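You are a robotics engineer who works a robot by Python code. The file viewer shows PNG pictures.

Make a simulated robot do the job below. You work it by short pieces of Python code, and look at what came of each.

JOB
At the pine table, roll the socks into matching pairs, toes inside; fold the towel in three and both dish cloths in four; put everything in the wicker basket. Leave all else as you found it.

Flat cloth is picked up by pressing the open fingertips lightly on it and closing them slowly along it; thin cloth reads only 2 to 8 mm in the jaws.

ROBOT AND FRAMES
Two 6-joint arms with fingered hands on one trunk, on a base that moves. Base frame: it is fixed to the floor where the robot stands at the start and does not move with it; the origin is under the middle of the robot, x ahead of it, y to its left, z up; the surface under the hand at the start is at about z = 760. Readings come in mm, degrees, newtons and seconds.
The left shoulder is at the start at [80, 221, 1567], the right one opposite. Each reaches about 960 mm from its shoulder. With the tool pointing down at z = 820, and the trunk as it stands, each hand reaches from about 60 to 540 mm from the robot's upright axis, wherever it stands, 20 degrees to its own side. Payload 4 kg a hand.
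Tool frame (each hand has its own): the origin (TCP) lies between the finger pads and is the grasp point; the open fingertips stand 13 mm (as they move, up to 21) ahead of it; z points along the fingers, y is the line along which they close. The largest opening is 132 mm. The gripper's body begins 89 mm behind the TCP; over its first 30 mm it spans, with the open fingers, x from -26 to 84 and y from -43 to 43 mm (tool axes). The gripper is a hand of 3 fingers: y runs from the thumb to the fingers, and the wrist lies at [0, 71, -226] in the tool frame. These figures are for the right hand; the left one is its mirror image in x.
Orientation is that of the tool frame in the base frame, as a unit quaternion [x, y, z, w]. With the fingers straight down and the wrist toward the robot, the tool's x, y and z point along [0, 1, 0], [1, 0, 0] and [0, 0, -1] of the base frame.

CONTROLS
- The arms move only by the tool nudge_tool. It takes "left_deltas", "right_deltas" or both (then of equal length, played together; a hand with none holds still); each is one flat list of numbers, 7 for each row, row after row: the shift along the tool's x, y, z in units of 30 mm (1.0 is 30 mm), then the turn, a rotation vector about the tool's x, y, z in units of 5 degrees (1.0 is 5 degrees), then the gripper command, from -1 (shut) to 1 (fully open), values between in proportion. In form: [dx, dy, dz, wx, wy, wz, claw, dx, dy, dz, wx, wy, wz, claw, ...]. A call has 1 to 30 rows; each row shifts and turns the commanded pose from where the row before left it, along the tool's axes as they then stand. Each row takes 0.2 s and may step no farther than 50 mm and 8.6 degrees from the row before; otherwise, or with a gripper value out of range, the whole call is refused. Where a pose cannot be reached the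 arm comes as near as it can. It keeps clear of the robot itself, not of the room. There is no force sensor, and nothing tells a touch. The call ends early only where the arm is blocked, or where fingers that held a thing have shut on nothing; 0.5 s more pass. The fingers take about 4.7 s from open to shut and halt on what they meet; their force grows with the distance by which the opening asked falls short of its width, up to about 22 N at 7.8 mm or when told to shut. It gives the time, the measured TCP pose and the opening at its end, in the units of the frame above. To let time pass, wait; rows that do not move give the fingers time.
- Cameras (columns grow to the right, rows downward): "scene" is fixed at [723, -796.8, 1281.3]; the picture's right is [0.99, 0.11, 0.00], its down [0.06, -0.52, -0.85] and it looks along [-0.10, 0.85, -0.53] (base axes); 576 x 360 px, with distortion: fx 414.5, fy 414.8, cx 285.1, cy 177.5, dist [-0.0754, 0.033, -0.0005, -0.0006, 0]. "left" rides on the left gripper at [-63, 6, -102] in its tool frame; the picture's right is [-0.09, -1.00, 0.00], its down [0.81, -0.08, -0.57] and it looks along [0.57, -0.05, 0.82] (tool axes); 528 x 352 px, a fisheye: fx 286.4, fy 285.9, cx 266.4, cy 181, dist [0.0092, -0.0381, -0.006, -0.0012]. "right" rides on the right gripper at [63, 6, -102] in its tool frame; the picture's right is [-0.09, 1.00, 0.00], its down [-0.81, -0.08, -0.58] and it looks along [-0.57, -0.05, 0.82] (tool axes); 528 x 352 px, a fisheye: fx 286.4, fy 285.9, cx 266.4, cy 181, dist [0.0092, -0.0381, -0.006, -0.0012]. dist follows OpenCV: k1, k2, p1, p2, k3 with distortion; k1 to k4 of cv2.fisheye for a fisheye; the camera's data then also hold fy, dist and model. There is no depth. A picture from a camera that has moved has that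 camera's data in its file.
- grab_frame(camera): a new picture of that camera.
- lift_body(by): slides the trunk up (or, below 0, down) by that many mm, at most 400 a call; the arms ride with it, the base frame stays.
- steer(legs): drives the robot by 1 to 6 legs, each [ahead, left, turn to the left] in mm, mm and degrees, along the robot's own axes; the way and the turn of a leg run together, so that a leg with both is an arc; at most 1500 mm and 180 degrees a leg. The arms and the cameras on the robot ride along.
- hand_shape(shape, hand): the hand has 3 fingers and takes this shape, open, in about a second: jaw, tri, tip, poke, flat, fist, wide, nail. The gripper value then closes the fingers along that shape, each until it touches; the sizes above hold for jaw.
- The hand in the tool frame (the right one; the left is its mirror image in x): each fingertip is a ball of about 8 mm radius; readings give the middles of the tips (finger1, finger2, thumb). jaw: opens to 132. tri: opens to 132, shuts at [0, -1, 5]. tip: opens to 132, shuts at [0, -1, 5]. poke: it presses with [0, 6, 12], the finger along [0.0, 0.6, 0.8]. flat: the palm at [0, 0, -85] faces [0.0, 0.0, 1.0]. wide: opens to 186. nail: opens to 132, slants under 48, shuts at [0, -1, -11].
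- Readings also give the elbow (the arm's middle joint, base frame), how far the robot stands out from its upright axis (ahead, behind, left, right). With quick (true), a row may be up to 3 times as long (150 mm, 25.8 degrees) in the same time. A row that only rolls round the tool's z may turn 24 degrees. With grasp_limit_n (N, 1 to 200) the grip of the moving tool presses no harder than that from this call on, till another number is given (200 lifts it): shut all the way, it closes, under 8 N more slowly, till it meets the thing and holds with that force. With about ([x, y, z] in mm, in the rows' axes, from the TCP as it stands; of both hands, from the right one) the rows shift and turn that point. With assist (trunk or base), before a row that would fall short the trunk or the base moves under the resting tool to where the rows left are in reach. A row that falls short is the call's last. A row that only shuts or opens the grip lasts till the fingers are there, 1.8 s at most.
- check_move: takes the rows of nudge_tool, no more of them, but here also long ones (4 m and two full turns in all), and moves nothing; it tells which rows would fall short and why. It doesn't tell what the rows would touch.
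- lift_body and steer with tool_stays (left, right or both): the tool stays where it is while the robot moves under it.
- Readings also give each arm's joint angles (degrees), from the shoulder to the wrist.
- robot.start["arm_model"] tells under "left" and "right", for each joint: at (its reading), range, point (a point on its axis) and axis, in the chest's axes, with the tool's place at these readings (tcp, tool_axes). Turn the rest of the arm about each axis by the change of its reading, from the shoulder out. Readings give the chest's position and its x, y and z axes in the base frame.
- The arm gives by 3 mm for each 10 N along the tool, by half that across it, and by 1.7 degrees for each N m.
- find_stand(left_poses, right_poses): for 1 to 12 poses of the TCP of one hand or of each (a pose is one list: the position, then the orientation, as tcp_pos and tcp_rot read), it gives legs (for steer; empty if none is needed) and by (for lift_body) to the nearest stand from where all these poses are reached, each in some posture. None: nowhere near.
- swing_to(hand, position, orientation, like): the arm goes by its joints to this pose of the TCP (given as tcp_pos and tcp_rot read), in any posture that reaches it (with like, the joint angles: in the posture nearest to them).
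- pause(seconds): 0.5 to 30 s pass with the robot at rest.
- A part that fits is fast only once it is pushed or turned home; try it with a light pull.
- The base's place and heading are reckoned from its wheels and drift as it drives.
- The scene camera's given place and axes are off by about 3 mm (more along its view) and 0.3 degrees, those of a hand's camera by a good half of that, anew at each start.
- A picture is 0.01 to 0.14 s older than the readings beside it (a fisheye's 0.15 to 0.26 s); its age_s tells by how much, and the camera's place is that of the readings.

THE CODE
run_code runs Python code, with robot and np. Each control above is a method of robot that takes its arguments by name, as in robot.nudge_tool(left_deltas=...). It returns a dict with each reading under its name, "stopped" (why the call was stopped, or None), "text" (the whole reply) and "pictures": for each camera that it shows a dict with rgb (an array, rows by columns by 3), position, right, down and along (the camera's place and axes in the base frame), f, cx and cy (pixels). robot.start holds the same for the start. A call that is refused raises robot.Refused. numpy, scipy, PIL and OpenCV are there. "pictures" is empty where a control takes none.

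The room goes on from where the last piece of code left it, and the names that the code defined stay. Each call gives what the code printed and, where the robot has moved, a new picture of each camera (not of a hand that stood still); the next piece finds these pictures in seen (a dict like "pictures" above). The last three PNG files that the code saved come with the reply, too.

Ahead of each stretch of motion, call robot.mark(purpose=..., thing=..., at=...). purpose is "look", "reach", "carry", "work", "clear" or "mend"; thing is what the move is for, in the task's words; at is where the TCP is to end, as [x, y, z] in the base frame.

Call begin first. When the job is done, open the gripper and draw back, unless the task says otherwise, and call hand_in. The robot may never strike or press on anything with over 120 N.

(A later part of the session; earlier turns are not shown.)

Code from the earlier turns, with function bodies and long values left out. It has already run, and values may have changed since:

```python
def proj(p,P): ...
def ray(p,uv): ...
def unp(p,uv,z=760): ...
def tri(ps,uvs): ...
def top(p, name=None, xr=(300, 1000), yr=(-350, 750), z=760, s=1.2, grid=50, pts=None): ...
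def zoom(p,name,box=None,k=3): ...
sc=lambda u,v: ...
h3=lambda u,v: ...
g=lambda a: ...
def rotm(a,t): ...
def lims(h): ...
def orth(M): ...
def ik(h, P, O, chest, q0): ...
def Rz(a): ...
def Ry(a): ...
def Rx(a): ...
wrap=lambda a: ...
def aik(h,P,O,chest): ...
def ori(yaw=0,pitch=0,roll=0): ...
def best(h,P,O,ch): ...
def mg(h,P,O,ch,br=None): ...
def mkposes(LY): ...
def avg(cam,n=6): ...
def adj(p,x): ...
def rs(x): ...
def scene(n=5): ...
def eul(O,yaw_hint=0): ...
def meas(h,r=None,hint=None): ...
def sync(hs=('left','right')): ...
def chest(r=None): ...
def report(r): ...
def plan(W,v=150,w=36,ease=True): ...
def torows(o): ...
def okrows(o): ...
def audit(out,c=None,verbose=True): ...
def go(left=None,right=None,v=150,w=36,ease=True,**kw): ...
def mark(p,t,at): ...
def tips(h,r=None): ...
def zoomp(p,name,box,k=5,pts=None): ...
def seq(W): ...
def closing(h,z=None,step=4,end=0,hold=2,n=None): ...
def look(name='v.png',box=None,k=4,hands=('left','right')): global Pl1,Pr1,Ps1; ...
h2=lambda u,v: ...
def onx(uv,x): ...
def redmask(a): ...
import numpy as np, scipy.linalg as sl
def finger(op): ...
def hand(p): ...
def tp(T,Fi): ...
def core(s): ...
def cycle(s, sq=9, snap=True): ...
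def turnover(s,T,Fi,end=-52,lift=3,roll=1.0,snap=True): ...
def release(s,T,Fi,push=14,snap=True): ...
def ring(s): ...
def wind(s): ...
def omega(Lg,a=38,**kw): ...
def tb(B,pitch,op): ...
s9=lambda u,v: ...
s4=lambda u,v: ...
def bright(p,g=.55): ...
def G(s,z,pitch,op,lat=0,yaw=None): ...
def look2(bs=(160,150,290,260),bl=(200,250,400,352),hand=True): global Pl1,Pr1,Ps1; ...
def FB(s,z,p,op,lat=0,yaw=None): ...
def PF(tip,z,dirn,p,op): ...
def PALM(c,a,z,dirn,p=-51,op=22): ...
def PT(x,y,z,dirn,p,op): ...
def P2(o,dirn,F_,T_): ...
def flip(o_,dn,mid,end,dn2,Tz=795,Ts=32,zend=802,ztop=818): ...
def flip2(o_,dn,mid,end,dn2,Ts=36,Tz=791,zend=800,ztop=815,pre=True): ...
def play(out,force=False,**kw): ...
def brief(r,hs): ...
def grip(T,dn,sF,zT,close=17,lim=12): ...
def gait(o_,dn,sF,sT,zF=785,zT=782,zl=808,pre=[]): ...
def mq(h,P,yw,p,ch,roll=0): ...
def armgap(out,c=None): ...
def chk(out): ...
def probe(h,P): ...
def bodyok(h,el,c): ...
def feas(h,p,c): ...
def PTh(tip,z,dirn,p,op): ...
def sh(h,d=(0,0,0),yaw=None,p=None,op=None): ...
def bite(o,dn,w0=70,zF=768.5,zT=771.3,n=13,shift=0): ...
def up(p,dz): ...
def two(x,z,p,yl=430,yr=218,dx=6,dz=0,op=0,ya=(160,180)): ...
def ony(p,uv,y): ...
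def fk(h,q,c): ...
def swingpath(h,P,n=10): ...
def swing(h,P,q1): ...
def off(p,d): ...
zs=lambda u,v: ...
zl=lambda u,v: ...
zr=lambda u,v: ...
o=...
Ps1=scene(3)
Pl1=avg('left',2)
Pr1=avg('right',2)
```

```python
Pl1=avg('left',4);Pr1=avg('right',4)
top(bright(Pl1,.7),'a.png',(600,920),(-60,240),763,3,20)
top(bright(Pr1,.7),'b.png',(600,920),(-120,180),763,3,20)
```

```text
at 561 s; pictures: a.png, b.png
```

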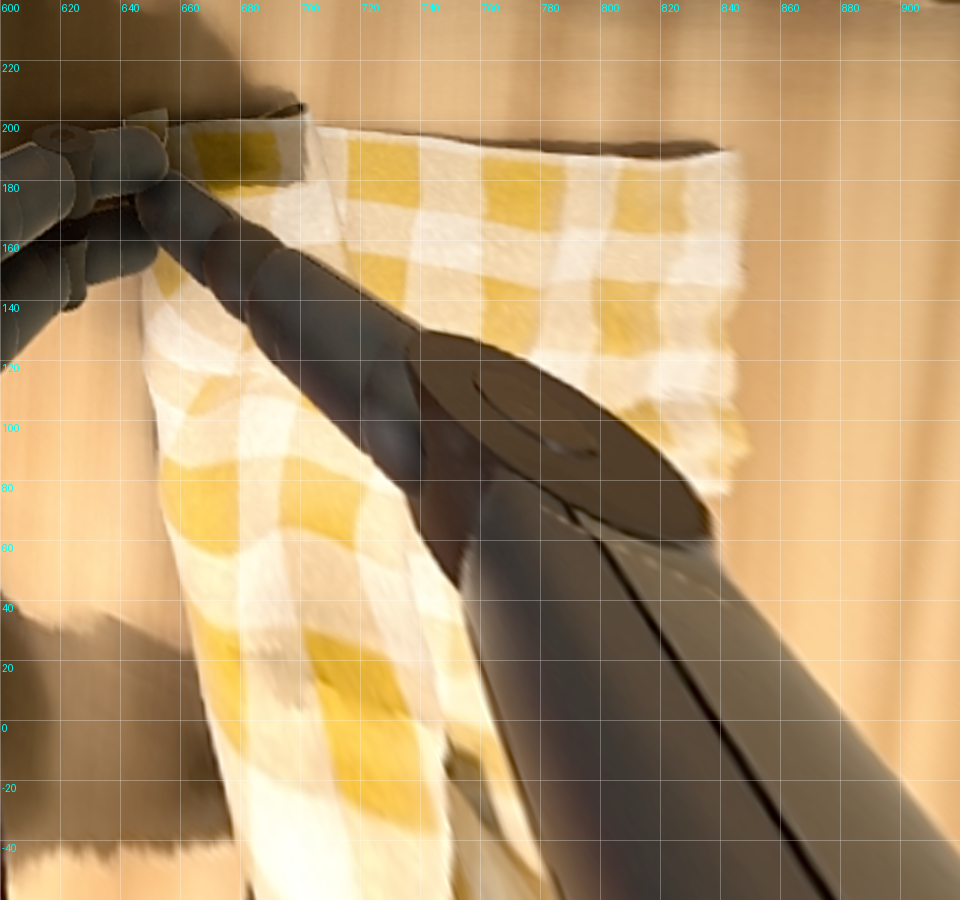

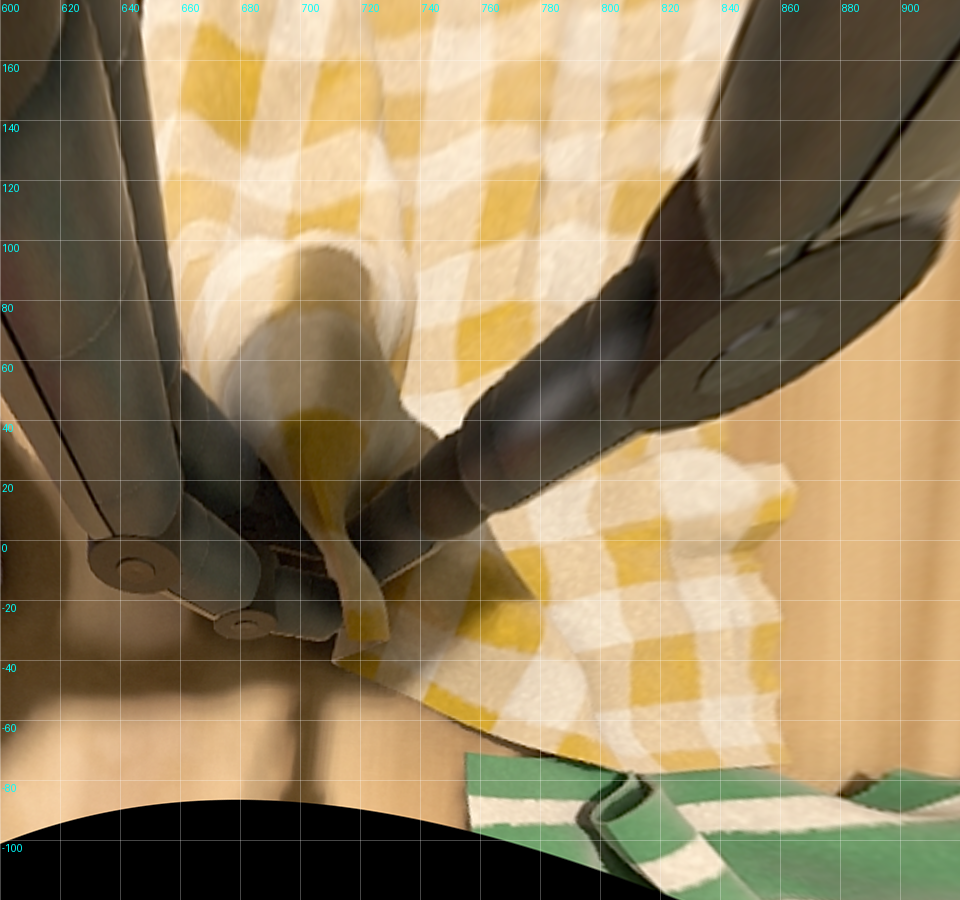

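```python
BL=bite((811,161),-361,60,zF=768.6,zT=767.5,n=11);BR=bite((826,-46),0,60,zF=768.6,zT=767.5,n=11)
mark('clear','yellow dish cloth',(650,186,825))
o=plan({'left':[(642,186,796,-180,-18,0,16),(655,184,830,-180,-12,0,26),up(BL[0],50),up(BL[0],22)],'right':[(705,-22,800,180,-16,0,24),(712,-24,842,180,-10,0,34),up(BR[0],62),up(BR[0],22)]},v=[30,90,150,80])
chk(o);play(o)
Pl1=avg('left',4);Pr1=avg('right',4)
top(bright(Pl1,.7),'a.png',(700,900),(60,230),763,4.5,20,pts=tips('left'))
top(bright(Pr1,.7),'b.png',(700,900),(-110,60),763,4.5,20,pts=tips('right'))
```

```text
left rows 16 min margin 20.8 at 13 max joint step 15.7 end q [ -18.   15.   49.  -22.  -29. -147.]
right rows 16 min margin 14.4 at 13 max joint step 14.9 end q [ -13.   16.   48.  -19.  -27. -153.]
gap 208
every row is in reach
left fingertips at the last pose, as now bent (base frame): [[807.0, 173.0, 792.0], [806.0, 149.0, 791.0], [816.0, 161.0, 794.0]]
right fingertips at the last pose, as now bent (base frame): [[817.0, -58.0, 791.0], [817.0, -34.0, 793.0], [829.0, -46.0, 795.0]]
left rows 16 min margin 20.8 at 13 max joint step 15.7 end q [ -18.   15.   49.  -22.  -29. -147.]
right rows 16 min margin 14.4 at 13 max joint step 14.9 end q [ -13.   16.   48.  -19.  -27. -153.]
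t 565.1 left [ 810.3  160.7  794.9 -180.9    0.9   -0.1] err [-0.8 -0.3  0.1  0.1 -0.2 -0.1] open 42.6
t 565.1 right [825.  -46.3 795.4 180.    1.    0. ] err [-1.1 -0.3  0.6  0.  -0.1  0. ] open 42.1
at 565 s; pictures: scene, right, left, a.png, b.png
```

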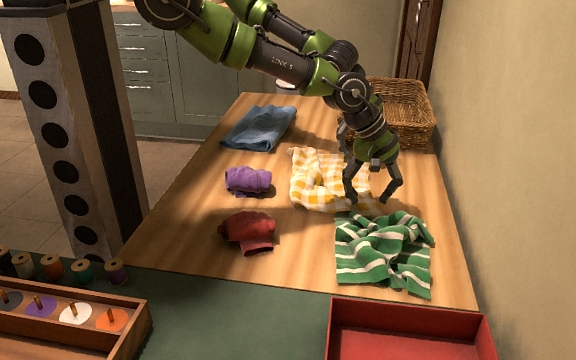

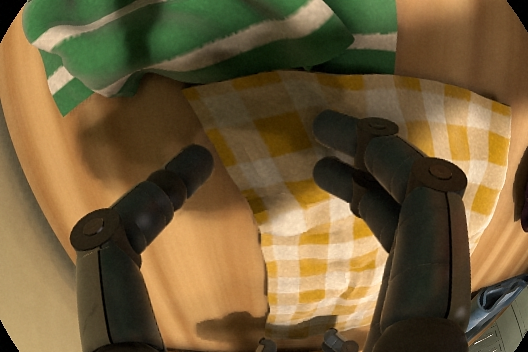

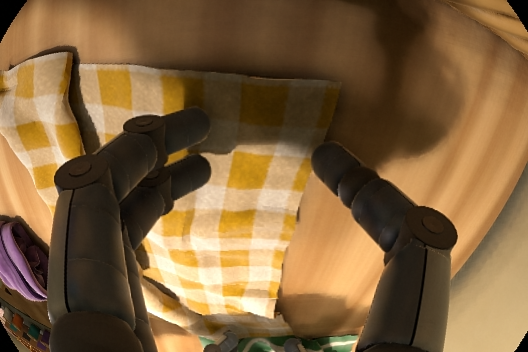

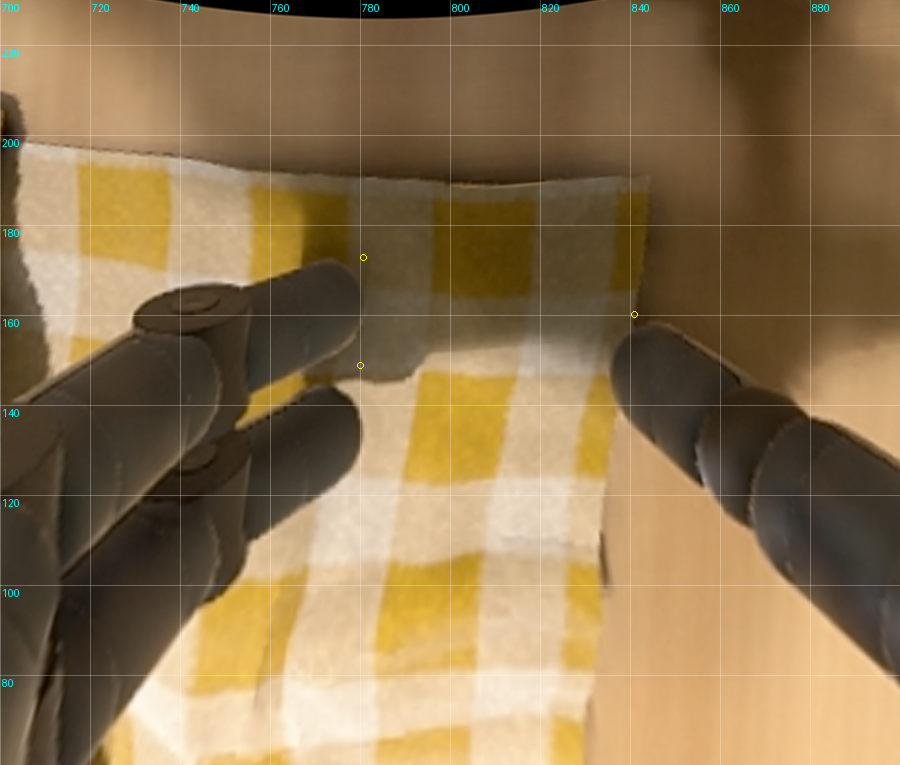

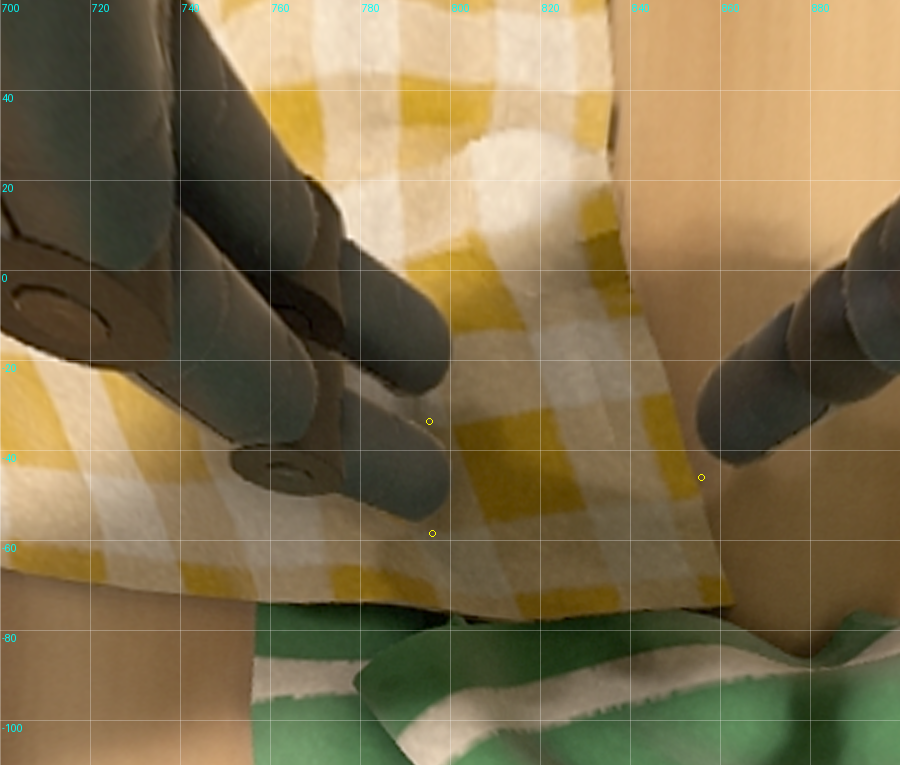

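```python
Ps1=scene(8)
top(bright(Ps1,.9),'c.png',(560,920),(-120,260),763,2.5,20)
top(bright(Pr1,.8),'b.png',(560,920),(-120,260),763,2.5,20)
top(bright(Pl1,.8),'a.png',(560,920),(-120,260),763,2.5,20)
```

```text
at 565 s; pictures: c.png, b.png, a.png
```

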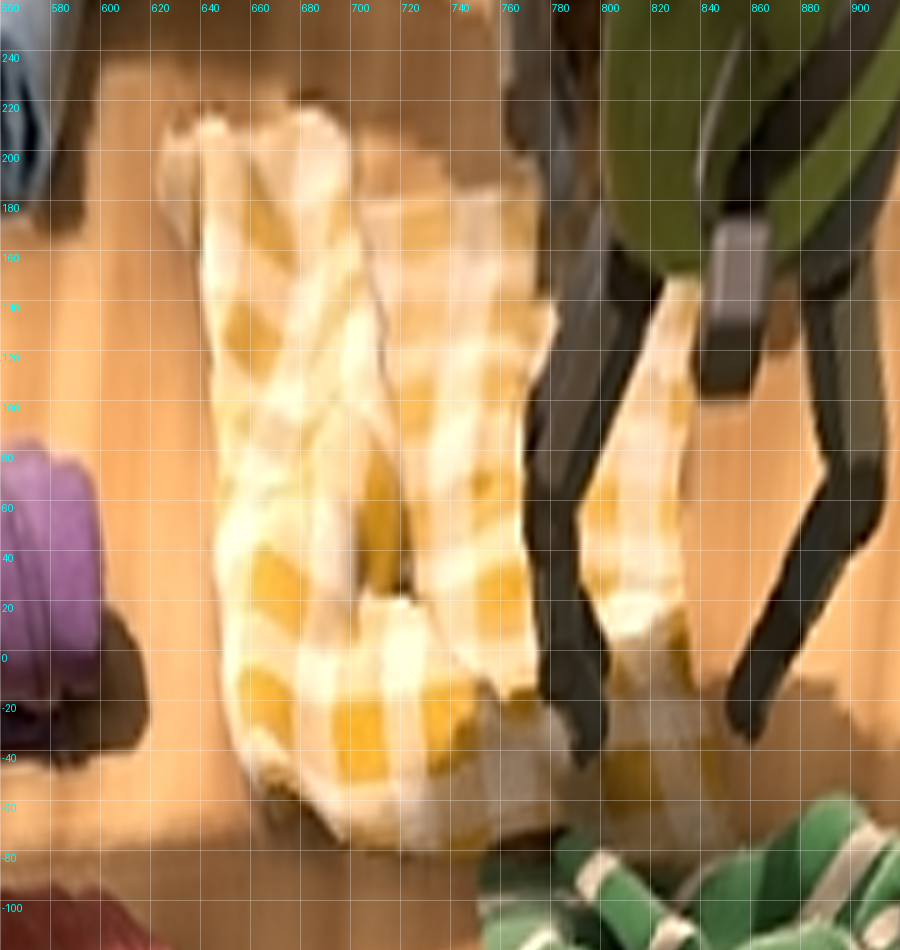

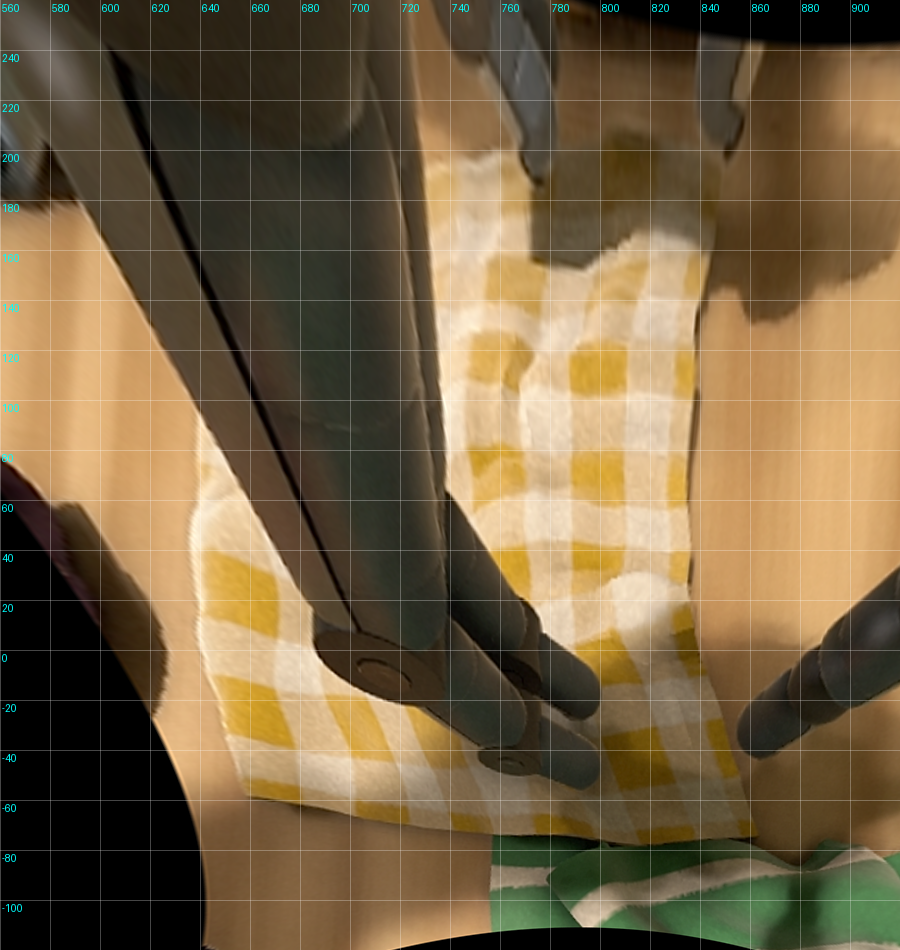

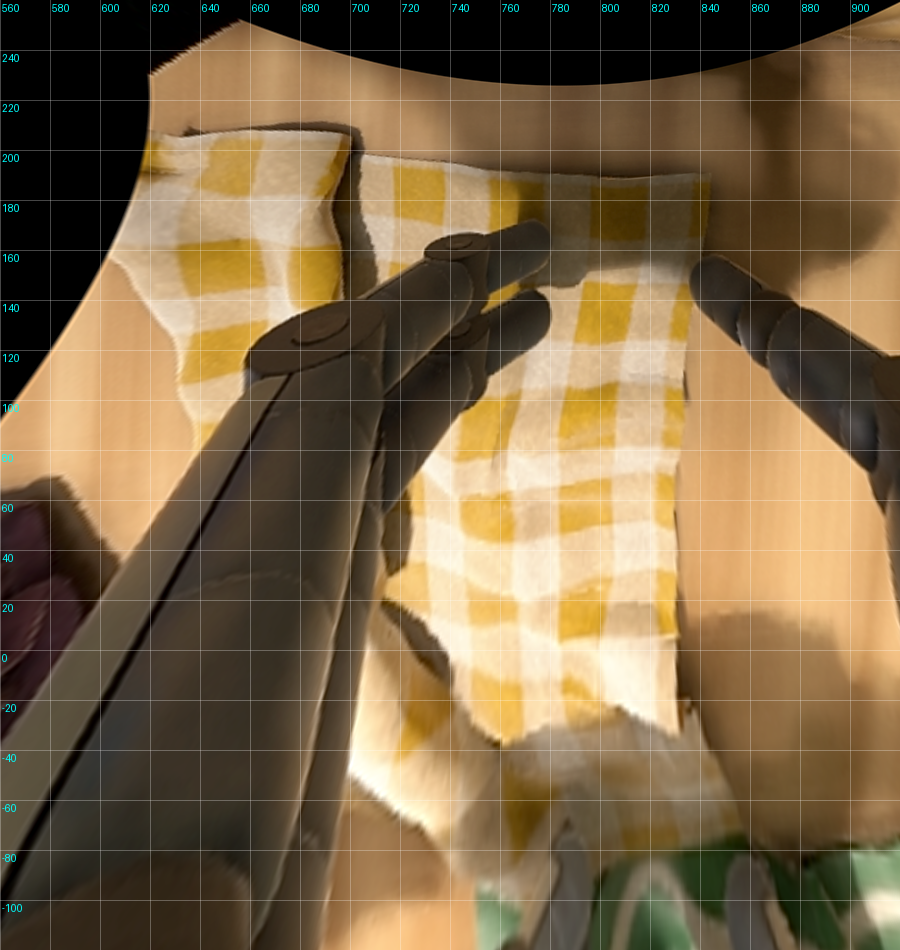

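```python
BL=bite((806,163),-363,60,zF=768.6,zT=767.5,n=11);BR=bite((820,-50),4,60,zF=768.6,zT=767.5,n=11)
mark('reach','yellow dish cloth',BL[0])
go(left=[BL[0]],right=[BR[0]],v=45)
print(tips('left').round(1),tips('right').round(1))
mark('work','yellow dish cloth',BL[-1])
play(seq({'left':BL[1:]+[BL[-1]]*2,'right':BR[1:]+[BR[-1]]*2}))
Pl1=avg('left',3);Pr1=avg('right',3);print(tips('left').round(1),tips('right').round(1))
zoomp(bright(Pl1,.6),'a.png',(150,50,390,240),3.8);zoomp(bright(Pr1,.6),'b.png',(150,50,390,240),3.8)
```

```text
left rows 4 min margin 25.0 at 1 max joint step 2.5 end q [ -18.   17.   43.  -24.  -23. -147.]
right rows 4 min margin 13.0 at 4 max joint step 2.4 end q [ -12.   17.   42.  -15.  -21. -159.]
t 566.4 left [ 807.7  162.4  775.4 -182.9    0.6   -0.1] err [ 1.6 -0.6  2.6  0.1 -0.5 -0.1] open 43.2
t 566.4 right [821.  -50.  775.8 183.9   0.6  -0. ] err [ 0.9 -0.   3.  -0.1 -0.4 -0. ] open 42.6
[[778.6 175.5 770.5]
 [777.2 151.4 771. ]
 [837.6 161.  771.1]] [[793.  -64.1 770.1]
 [790.8 -39.4 771. ]
 [851.9 -47.7 771. ]]
left rows 13 min margin 24.2 at 8 max joint step 0.3 end q [ -18.   18.   41.  -23.  -24. -148.]
right rows 13 min margin 12.1 at 8 max joint step 0.2 end q [ -12.   18.   40.  -14.  -22. -160.]
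t 569.5 left [ 805.9  162.5  773.  -182.9    2.2   -0. ] err [-0.3 -0.5  0.2  0.1  0.1 -0. ] open 6.5
t 569.5 right [819.8 -50.2 773.1 183.8   2.2   0.2] err [-0.4 -0.2  0.3 -0.2  0.1  0.2] open 7.5
[[800.1 175.3 770.3]
 [799.2 150.7 771.1]
 [809.8 162.6 772.9]] [[813.8 -62.7 770.4]
 [812.7 -38.4 769.4]
 [825.3 -49.9 773.3]]
at 570 s; pictures: scene, right, left, a.png, b.png
```

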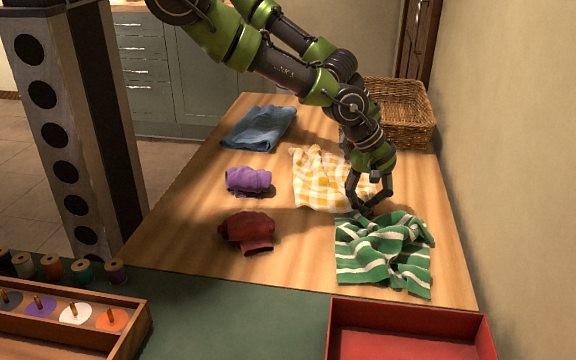

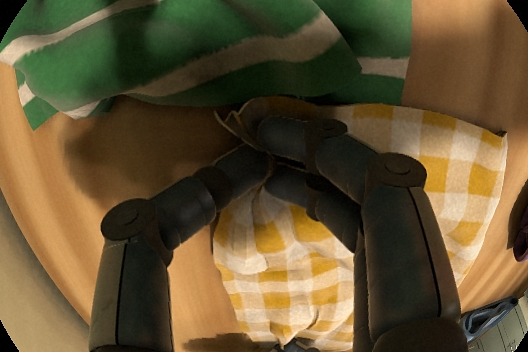

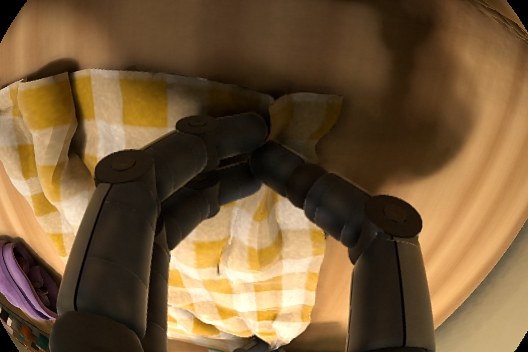

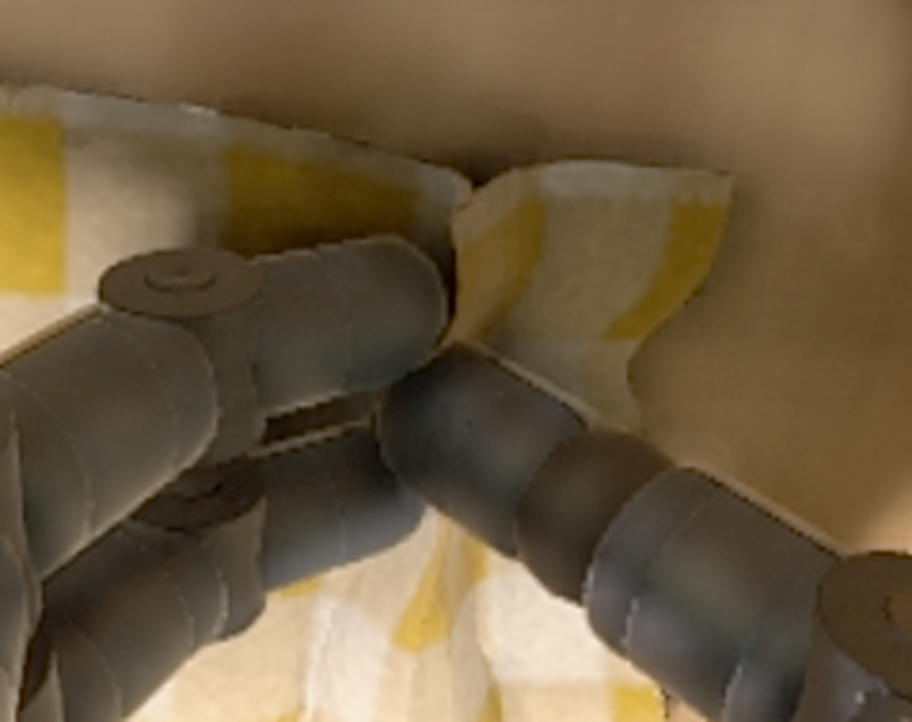

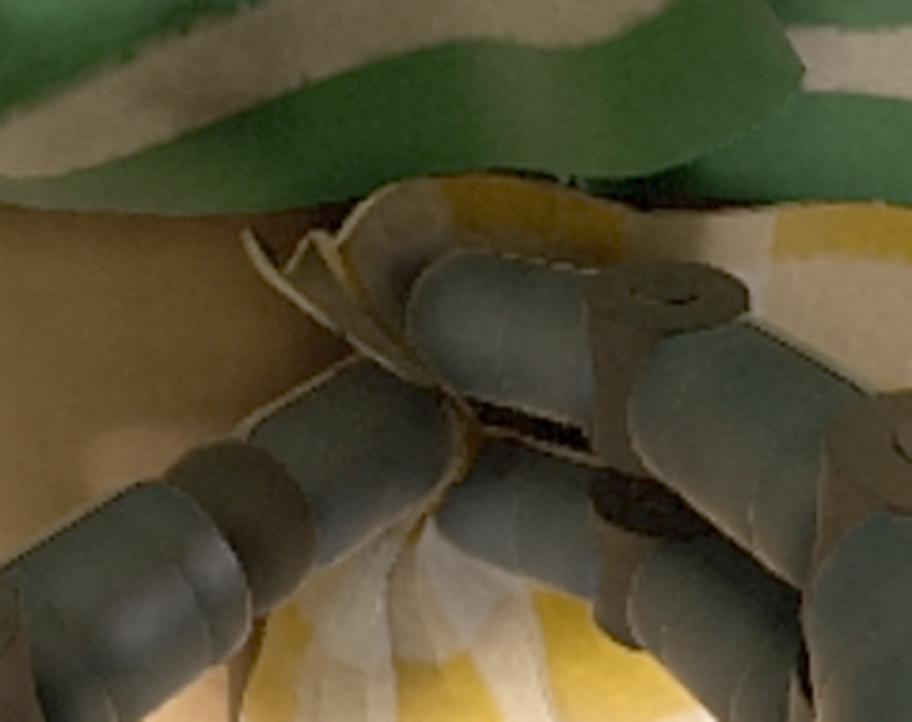

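```python
o=plan({'left':[(800,170,815,-182,0,0,0),(775,186,920,-180,-8,0,0),(772,190,1025,-180,-15,0,0)],'right':[(810,-42,815,183,0,0,0),(775,-28,920,181,-8,0,0),(772,-26,1025,180,-15,0,0)]},v=[60,110,110])
chk(o);mark('work','yellow dish cloth',(772,190,1025));play(o)
Ps1=scene(3);Pl1=avg('left',2);Pr1=avg('right',2)
zoomp(bright(Ps1,.8),'c.png',(300,30,420,215),5)
```

```text
left rows 15 min margin 15.0 at 15 max joint step 6.8 end q [ -19.   -8.  113.  -19.  -52. -157.]
right rows 15 min margin 11.8 at 2 max joint step 6.9 end q [ -21.   -8.  112.  -22.  -53. -153.]
gap 214
every row is in reach
left fingertips at the last pose, as now bent (base frame): [[766.0, 202.0, 1020.0], [766.0, 178.0, 1020.0], [775.0, 190.0, 1026.0]]
right fingertips at the last pose, as now bent (base frame): [[765.0, -38.0, 1021.0], [766.0, -14.0, 1021.0], [777.0, -26.0, 1027.0]]
left rows 15 min margin 15.0 at 15 max joint step 6.8 end q [ -19.   -8.  113.  -19.  -52. -157.]
right rows 15 min margin 11.8 at 2 max joint step 6.9 end q [ -21.   -8.  112.  -22.  -53. -153.]
t 573.0 left [ 771.2  190.  1025.2 -180.   -15.     0. ] err [-0.8  0.   0.2  0.   0.   0. ] open 6.2
t 573.0 right [ 770.8  -26.4 1025.2  180.1  -14.8   -0.2] err [-1.2 -0.4  0.2  0.1  0.2 -0.2] open 7.3
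at 574 s; pictures: scene, right, left, c.png
```

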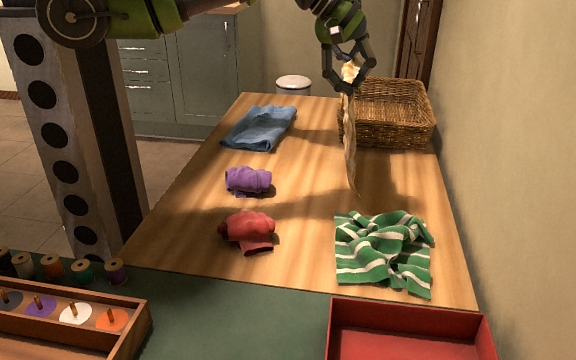

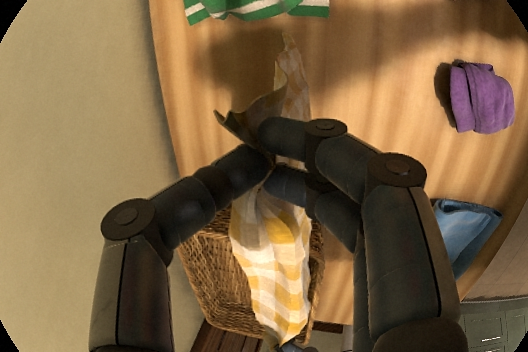

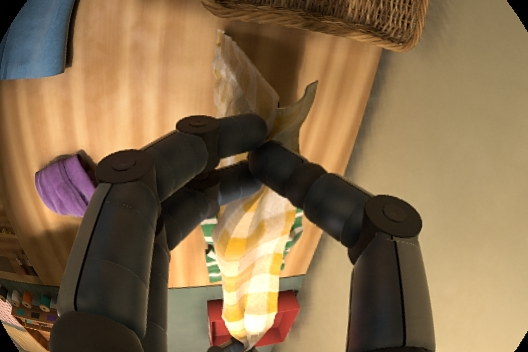

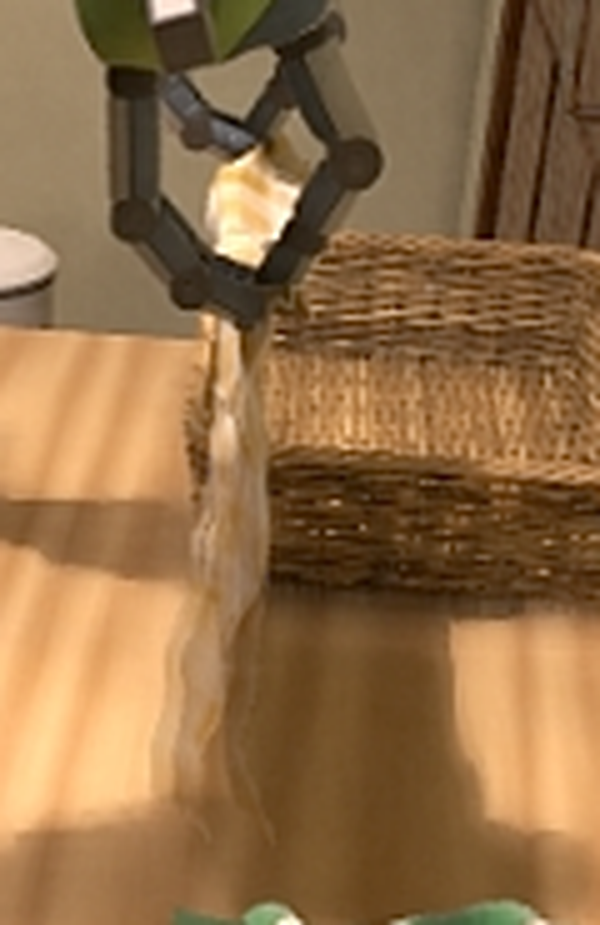

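```python
Ps1=scene(2);Pl1=avg('left',2);Pr1=avg('right',2)
zoomp(bright(Ps1,.7),'c.png',(320,130,380,210),11)
zoomp(bright(Pl1,.6),'a.png',(190,15,330,155),6)
zoomp(bright(Pr1,.6),'b.png',(200,15,340,155),6)
```

```text
at 578 s; pictures: c.png, a.png, b.png
```

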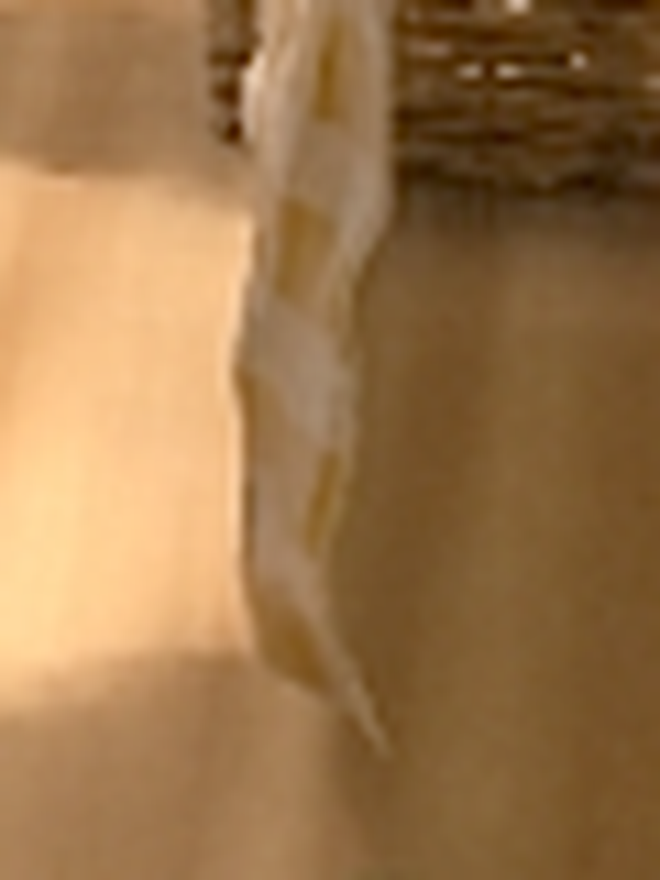

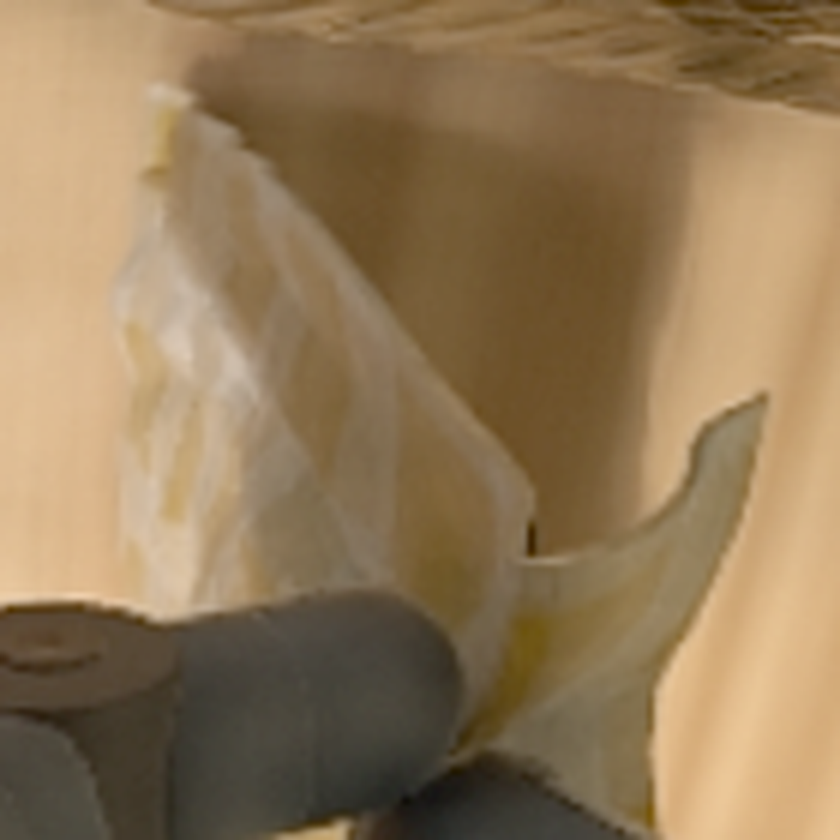

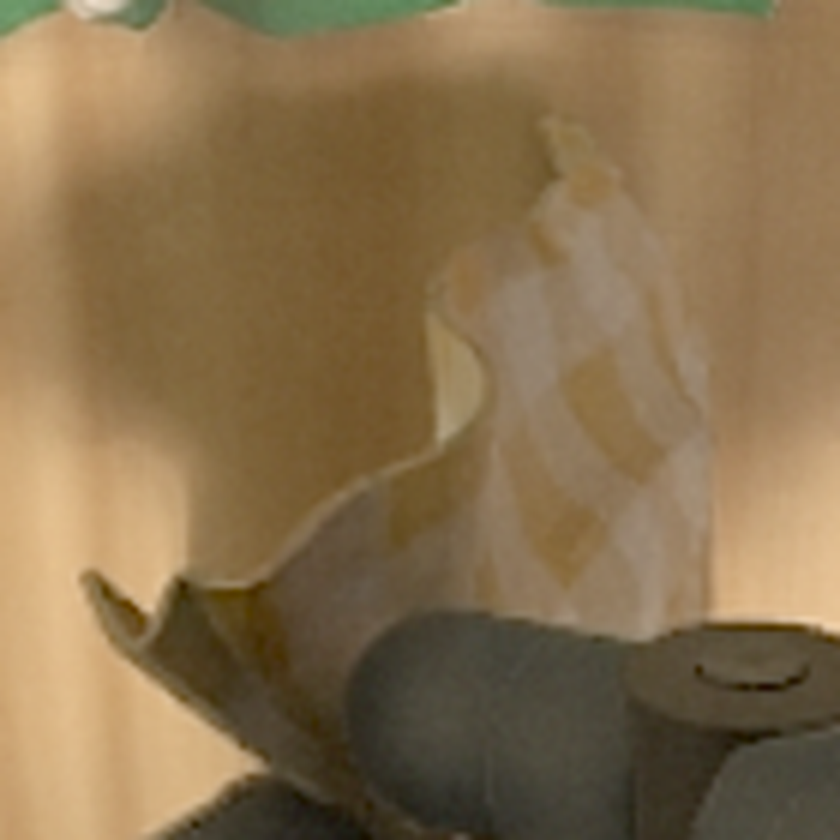

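```python
A_=tri([Ps1,Pr1],[(354.8,198.1),(290.8,34.2)]);print(A_)
for z in(765,780,795,810): print(unp(Pl1,[(214.8,29.8)],z),np.linalg.norm(unp(Pl1,[(214.8,29.8)],z)-A_[0]).round(), np.linalg.norm(unp(Pl1,[(214.8,29.8)],z)-meas('left')[:3]).round())
```

```text
(array([798.1, -52.2, 783.9]), [array([ 1.7, -0.2]), array([ 3.1, -0.3])])
[[773.4 219.4 765. ]] 273.0 262.0
[[772.  220.8 780. ]] 274.0 247.0
[[770.6 222.2 795. ]] 276.0 232.0
[[769.2 223.5 810. ]] 278.0 218.0
at 578 s; pictures: none, as the robot has not moved
```

```python
W=[two(x,z,p,190,-26,0,-4,ya=(-180,180)) for x,z,p in [(766,1000,-15),(735,970,-14),(655,880,-4)]]
o=plan({'left':[w[0] for w in W],'right':[w[1] for w in W]},v=[50,70,100])
chk(o);mark('work','yellow dish cloth',W[-1][0]);play(o)
Ps1=scene(3);Pl1=avg('left',3);Pr1=avg('right',3)
top(bright(Pl1,.7),'a.png',(600,860),(40,260),763,3.5,20)
top(bright(Pr1,.7),'b.png',(600,860),(-100,120),763,3.5,20)
zoomp(bright(Ps1,.8),'c.png',(260,100,400,215),6.5)
```

```text
left rows 14 min margin 15.0 at 0 max joint step 1.9 end q [ -24.  -18.   99.  -25.  -43. -143.]
right rows 14 min margin 18.5 at 0 max joint step 1.8 end q [ -27.  -17.  100.  -27.  -46. -139.]
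gap 216
every row is in reach
left fingertips at the last pose, as now bent (base frame): [[649.0, 202.0, 872.0], [649.0, 178.0, 872.0], [658.0, 190.0, 876.0]]
right fingertips at the last pose, as now bent (base frame): [[649.0, -38.0, 881.0], [649.0, -14.0, 881.0], [660.0, -26.0, 885.0]]
left rows 14 min margin 15.0 at 0 max joint step 1.9 end q [ -24.  -18.   99.  -25.  -43. -143.]
right rows 14 min margin 18.5 at 0 max joint step 1.8 end q [ -27.  -17.  100.  -27.  -46. -139.]
t 580.9 left [ 654.1  190.2  875.7 -179.9   -3.9    0.2] err [-0.9  0.2 -0.3  0.1  0.1  0.2] open 6.2
t 580.9 right [653.8 -25.6 884.3 180.1  -4.1  -0.2] err [-1.2  0.4  0.3  0.1 -0.1 -0.2] open 7.3
at 581 s; pictures: scene, right, left, a.png, b.png, c.png
```

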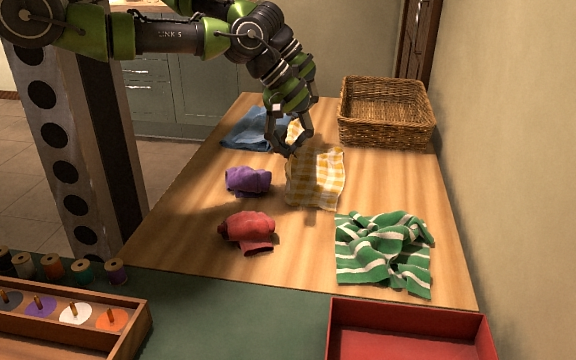

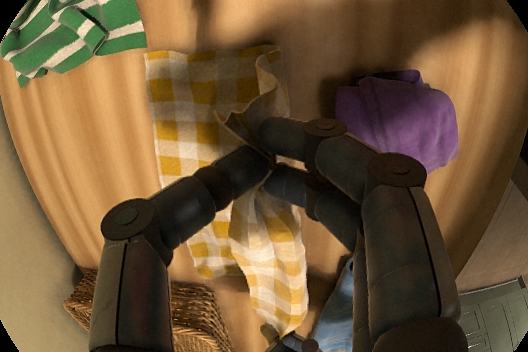

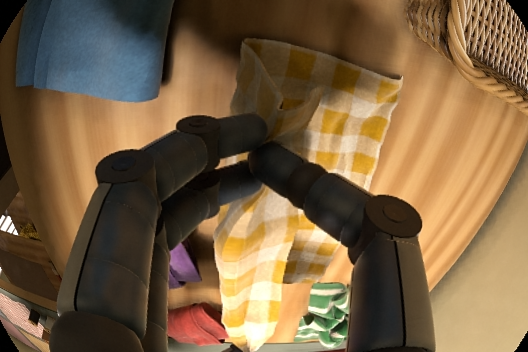

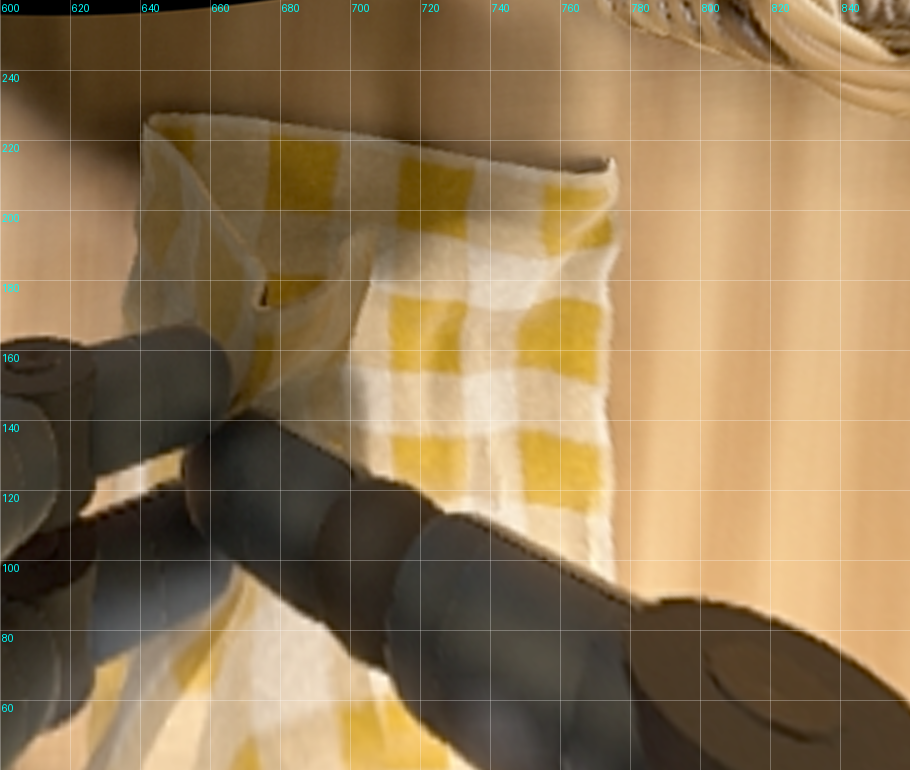

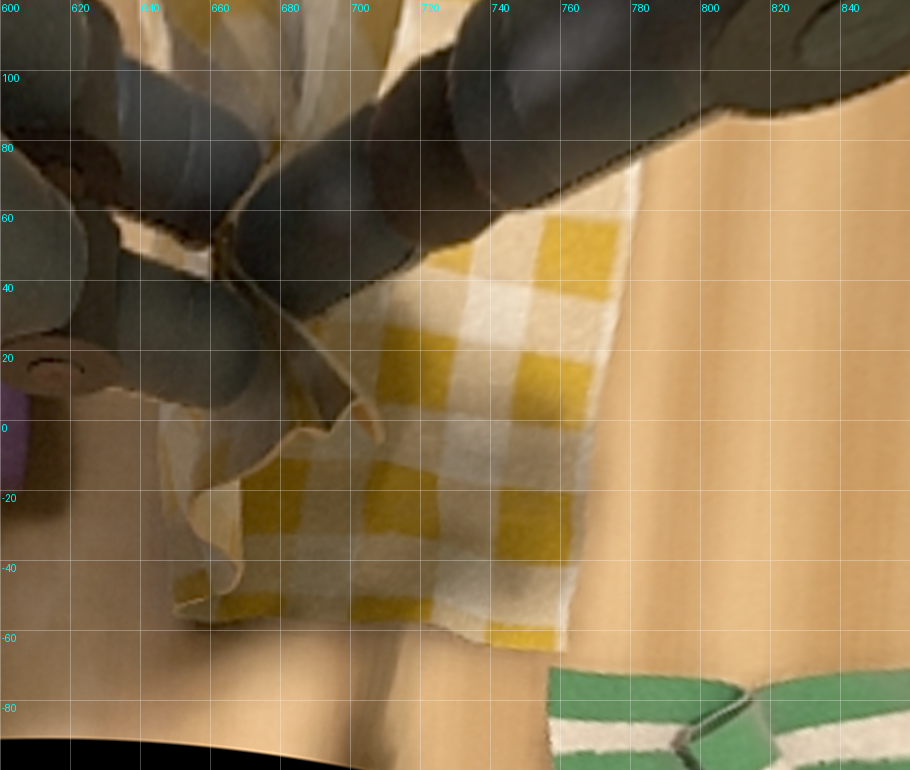

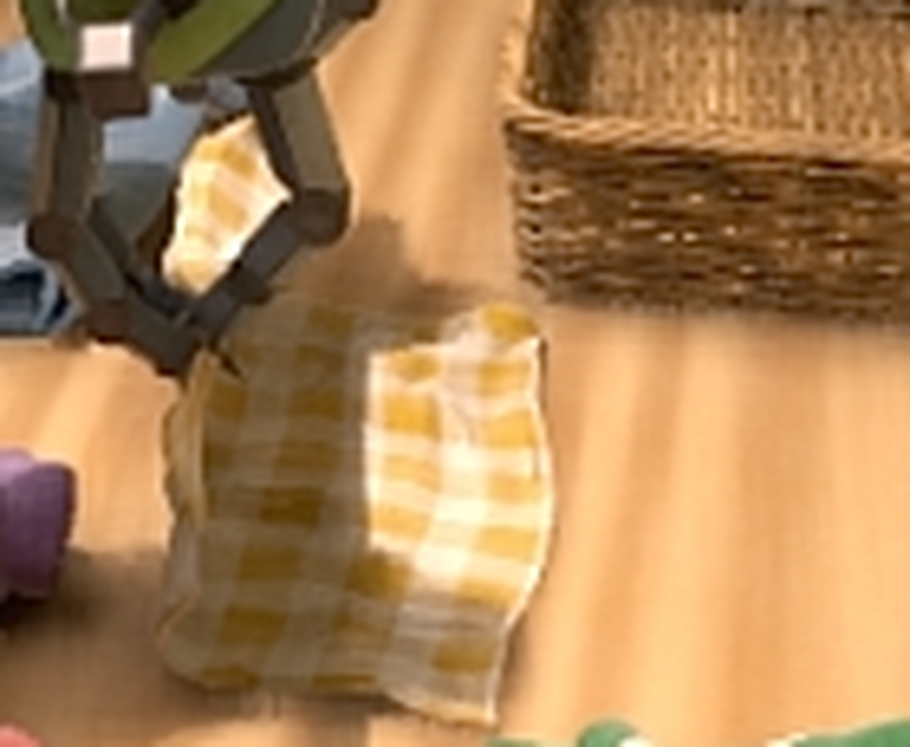

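```python
o=plan({'left':[(643,190,862,-180,0,0,0),(672,189,845,-180,6,0,0),(705,187,808,-180,10,0,0),(722,186,780,-180,12,0,0)],
        'right':[(630,-28,864,180,0,0,0),(664,-30,848,180,8,0,0),(700,-32,810,180,14,0,0),(720,-34,781,180,18,0,0)]},v=[50,70,70,50])
chk(o);mark('work','yellow dish cloth',(722,186,780));play(o)
Ps1=scene(3);Pl1=avg('left',3);Pr1=avg('right',3)
top(bright(Pl1,.7),'a.png',(600,860),(40,260),765,3.5,20)
top(bright(Pr1,.7),'b.png',(600,860),(-100,120),765,3.5,20)
zoomp(bright(Ps1,.8),'c.png',(260,110,380,220),7.5)
```

```text
left rows 15 min margin 15.7 at 13 max joint step 4.1 end q [ -17.    6.   60.  -12.  -40. -156.]
right rows 15 min margin 13.4 at 15 max joint step 4.8 end q [ -16.   10.   56.   -9.  -45. -159.]
gap 216
every row is in reach
left fingertips at the last pose, as now bent (base frame): [[715.0, 198.0, 778.0], [715.0, 174.0, 778.0], [726.0, 186.0, 779.0]]
right fingertips at the last pose, as now bent (base frame): [[712.0, -46.0, 781.0], [713.0, -22.0, 781.0], [725.0, -34.0, 780.0]]
left rows 15 min margin 15.7 at 13 max joint step 4.1 end q [ -17.    6.   60.  -12.  -40. -156.]
right rows 15 min margin 13.4 at 15 max joint step 4.8 end q [ -16.   10.   56.   -9.  -45. -159.]
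t 584.8 left [ 722.2  185.9  780.  -179.9   11.7    0.2] err [ 0.2 -0.1  0.   0.1 -0.3  0.2] open 6.2
t 584.8 right [719.3 -33.6 781.4 179.9  17.8   0.3] err [-0.7  0.4  0.4 -0.1 -0.2  0.3] open 7.3
at 585 s; pictures: scene, right, left, a.png, b.png, c.png
```

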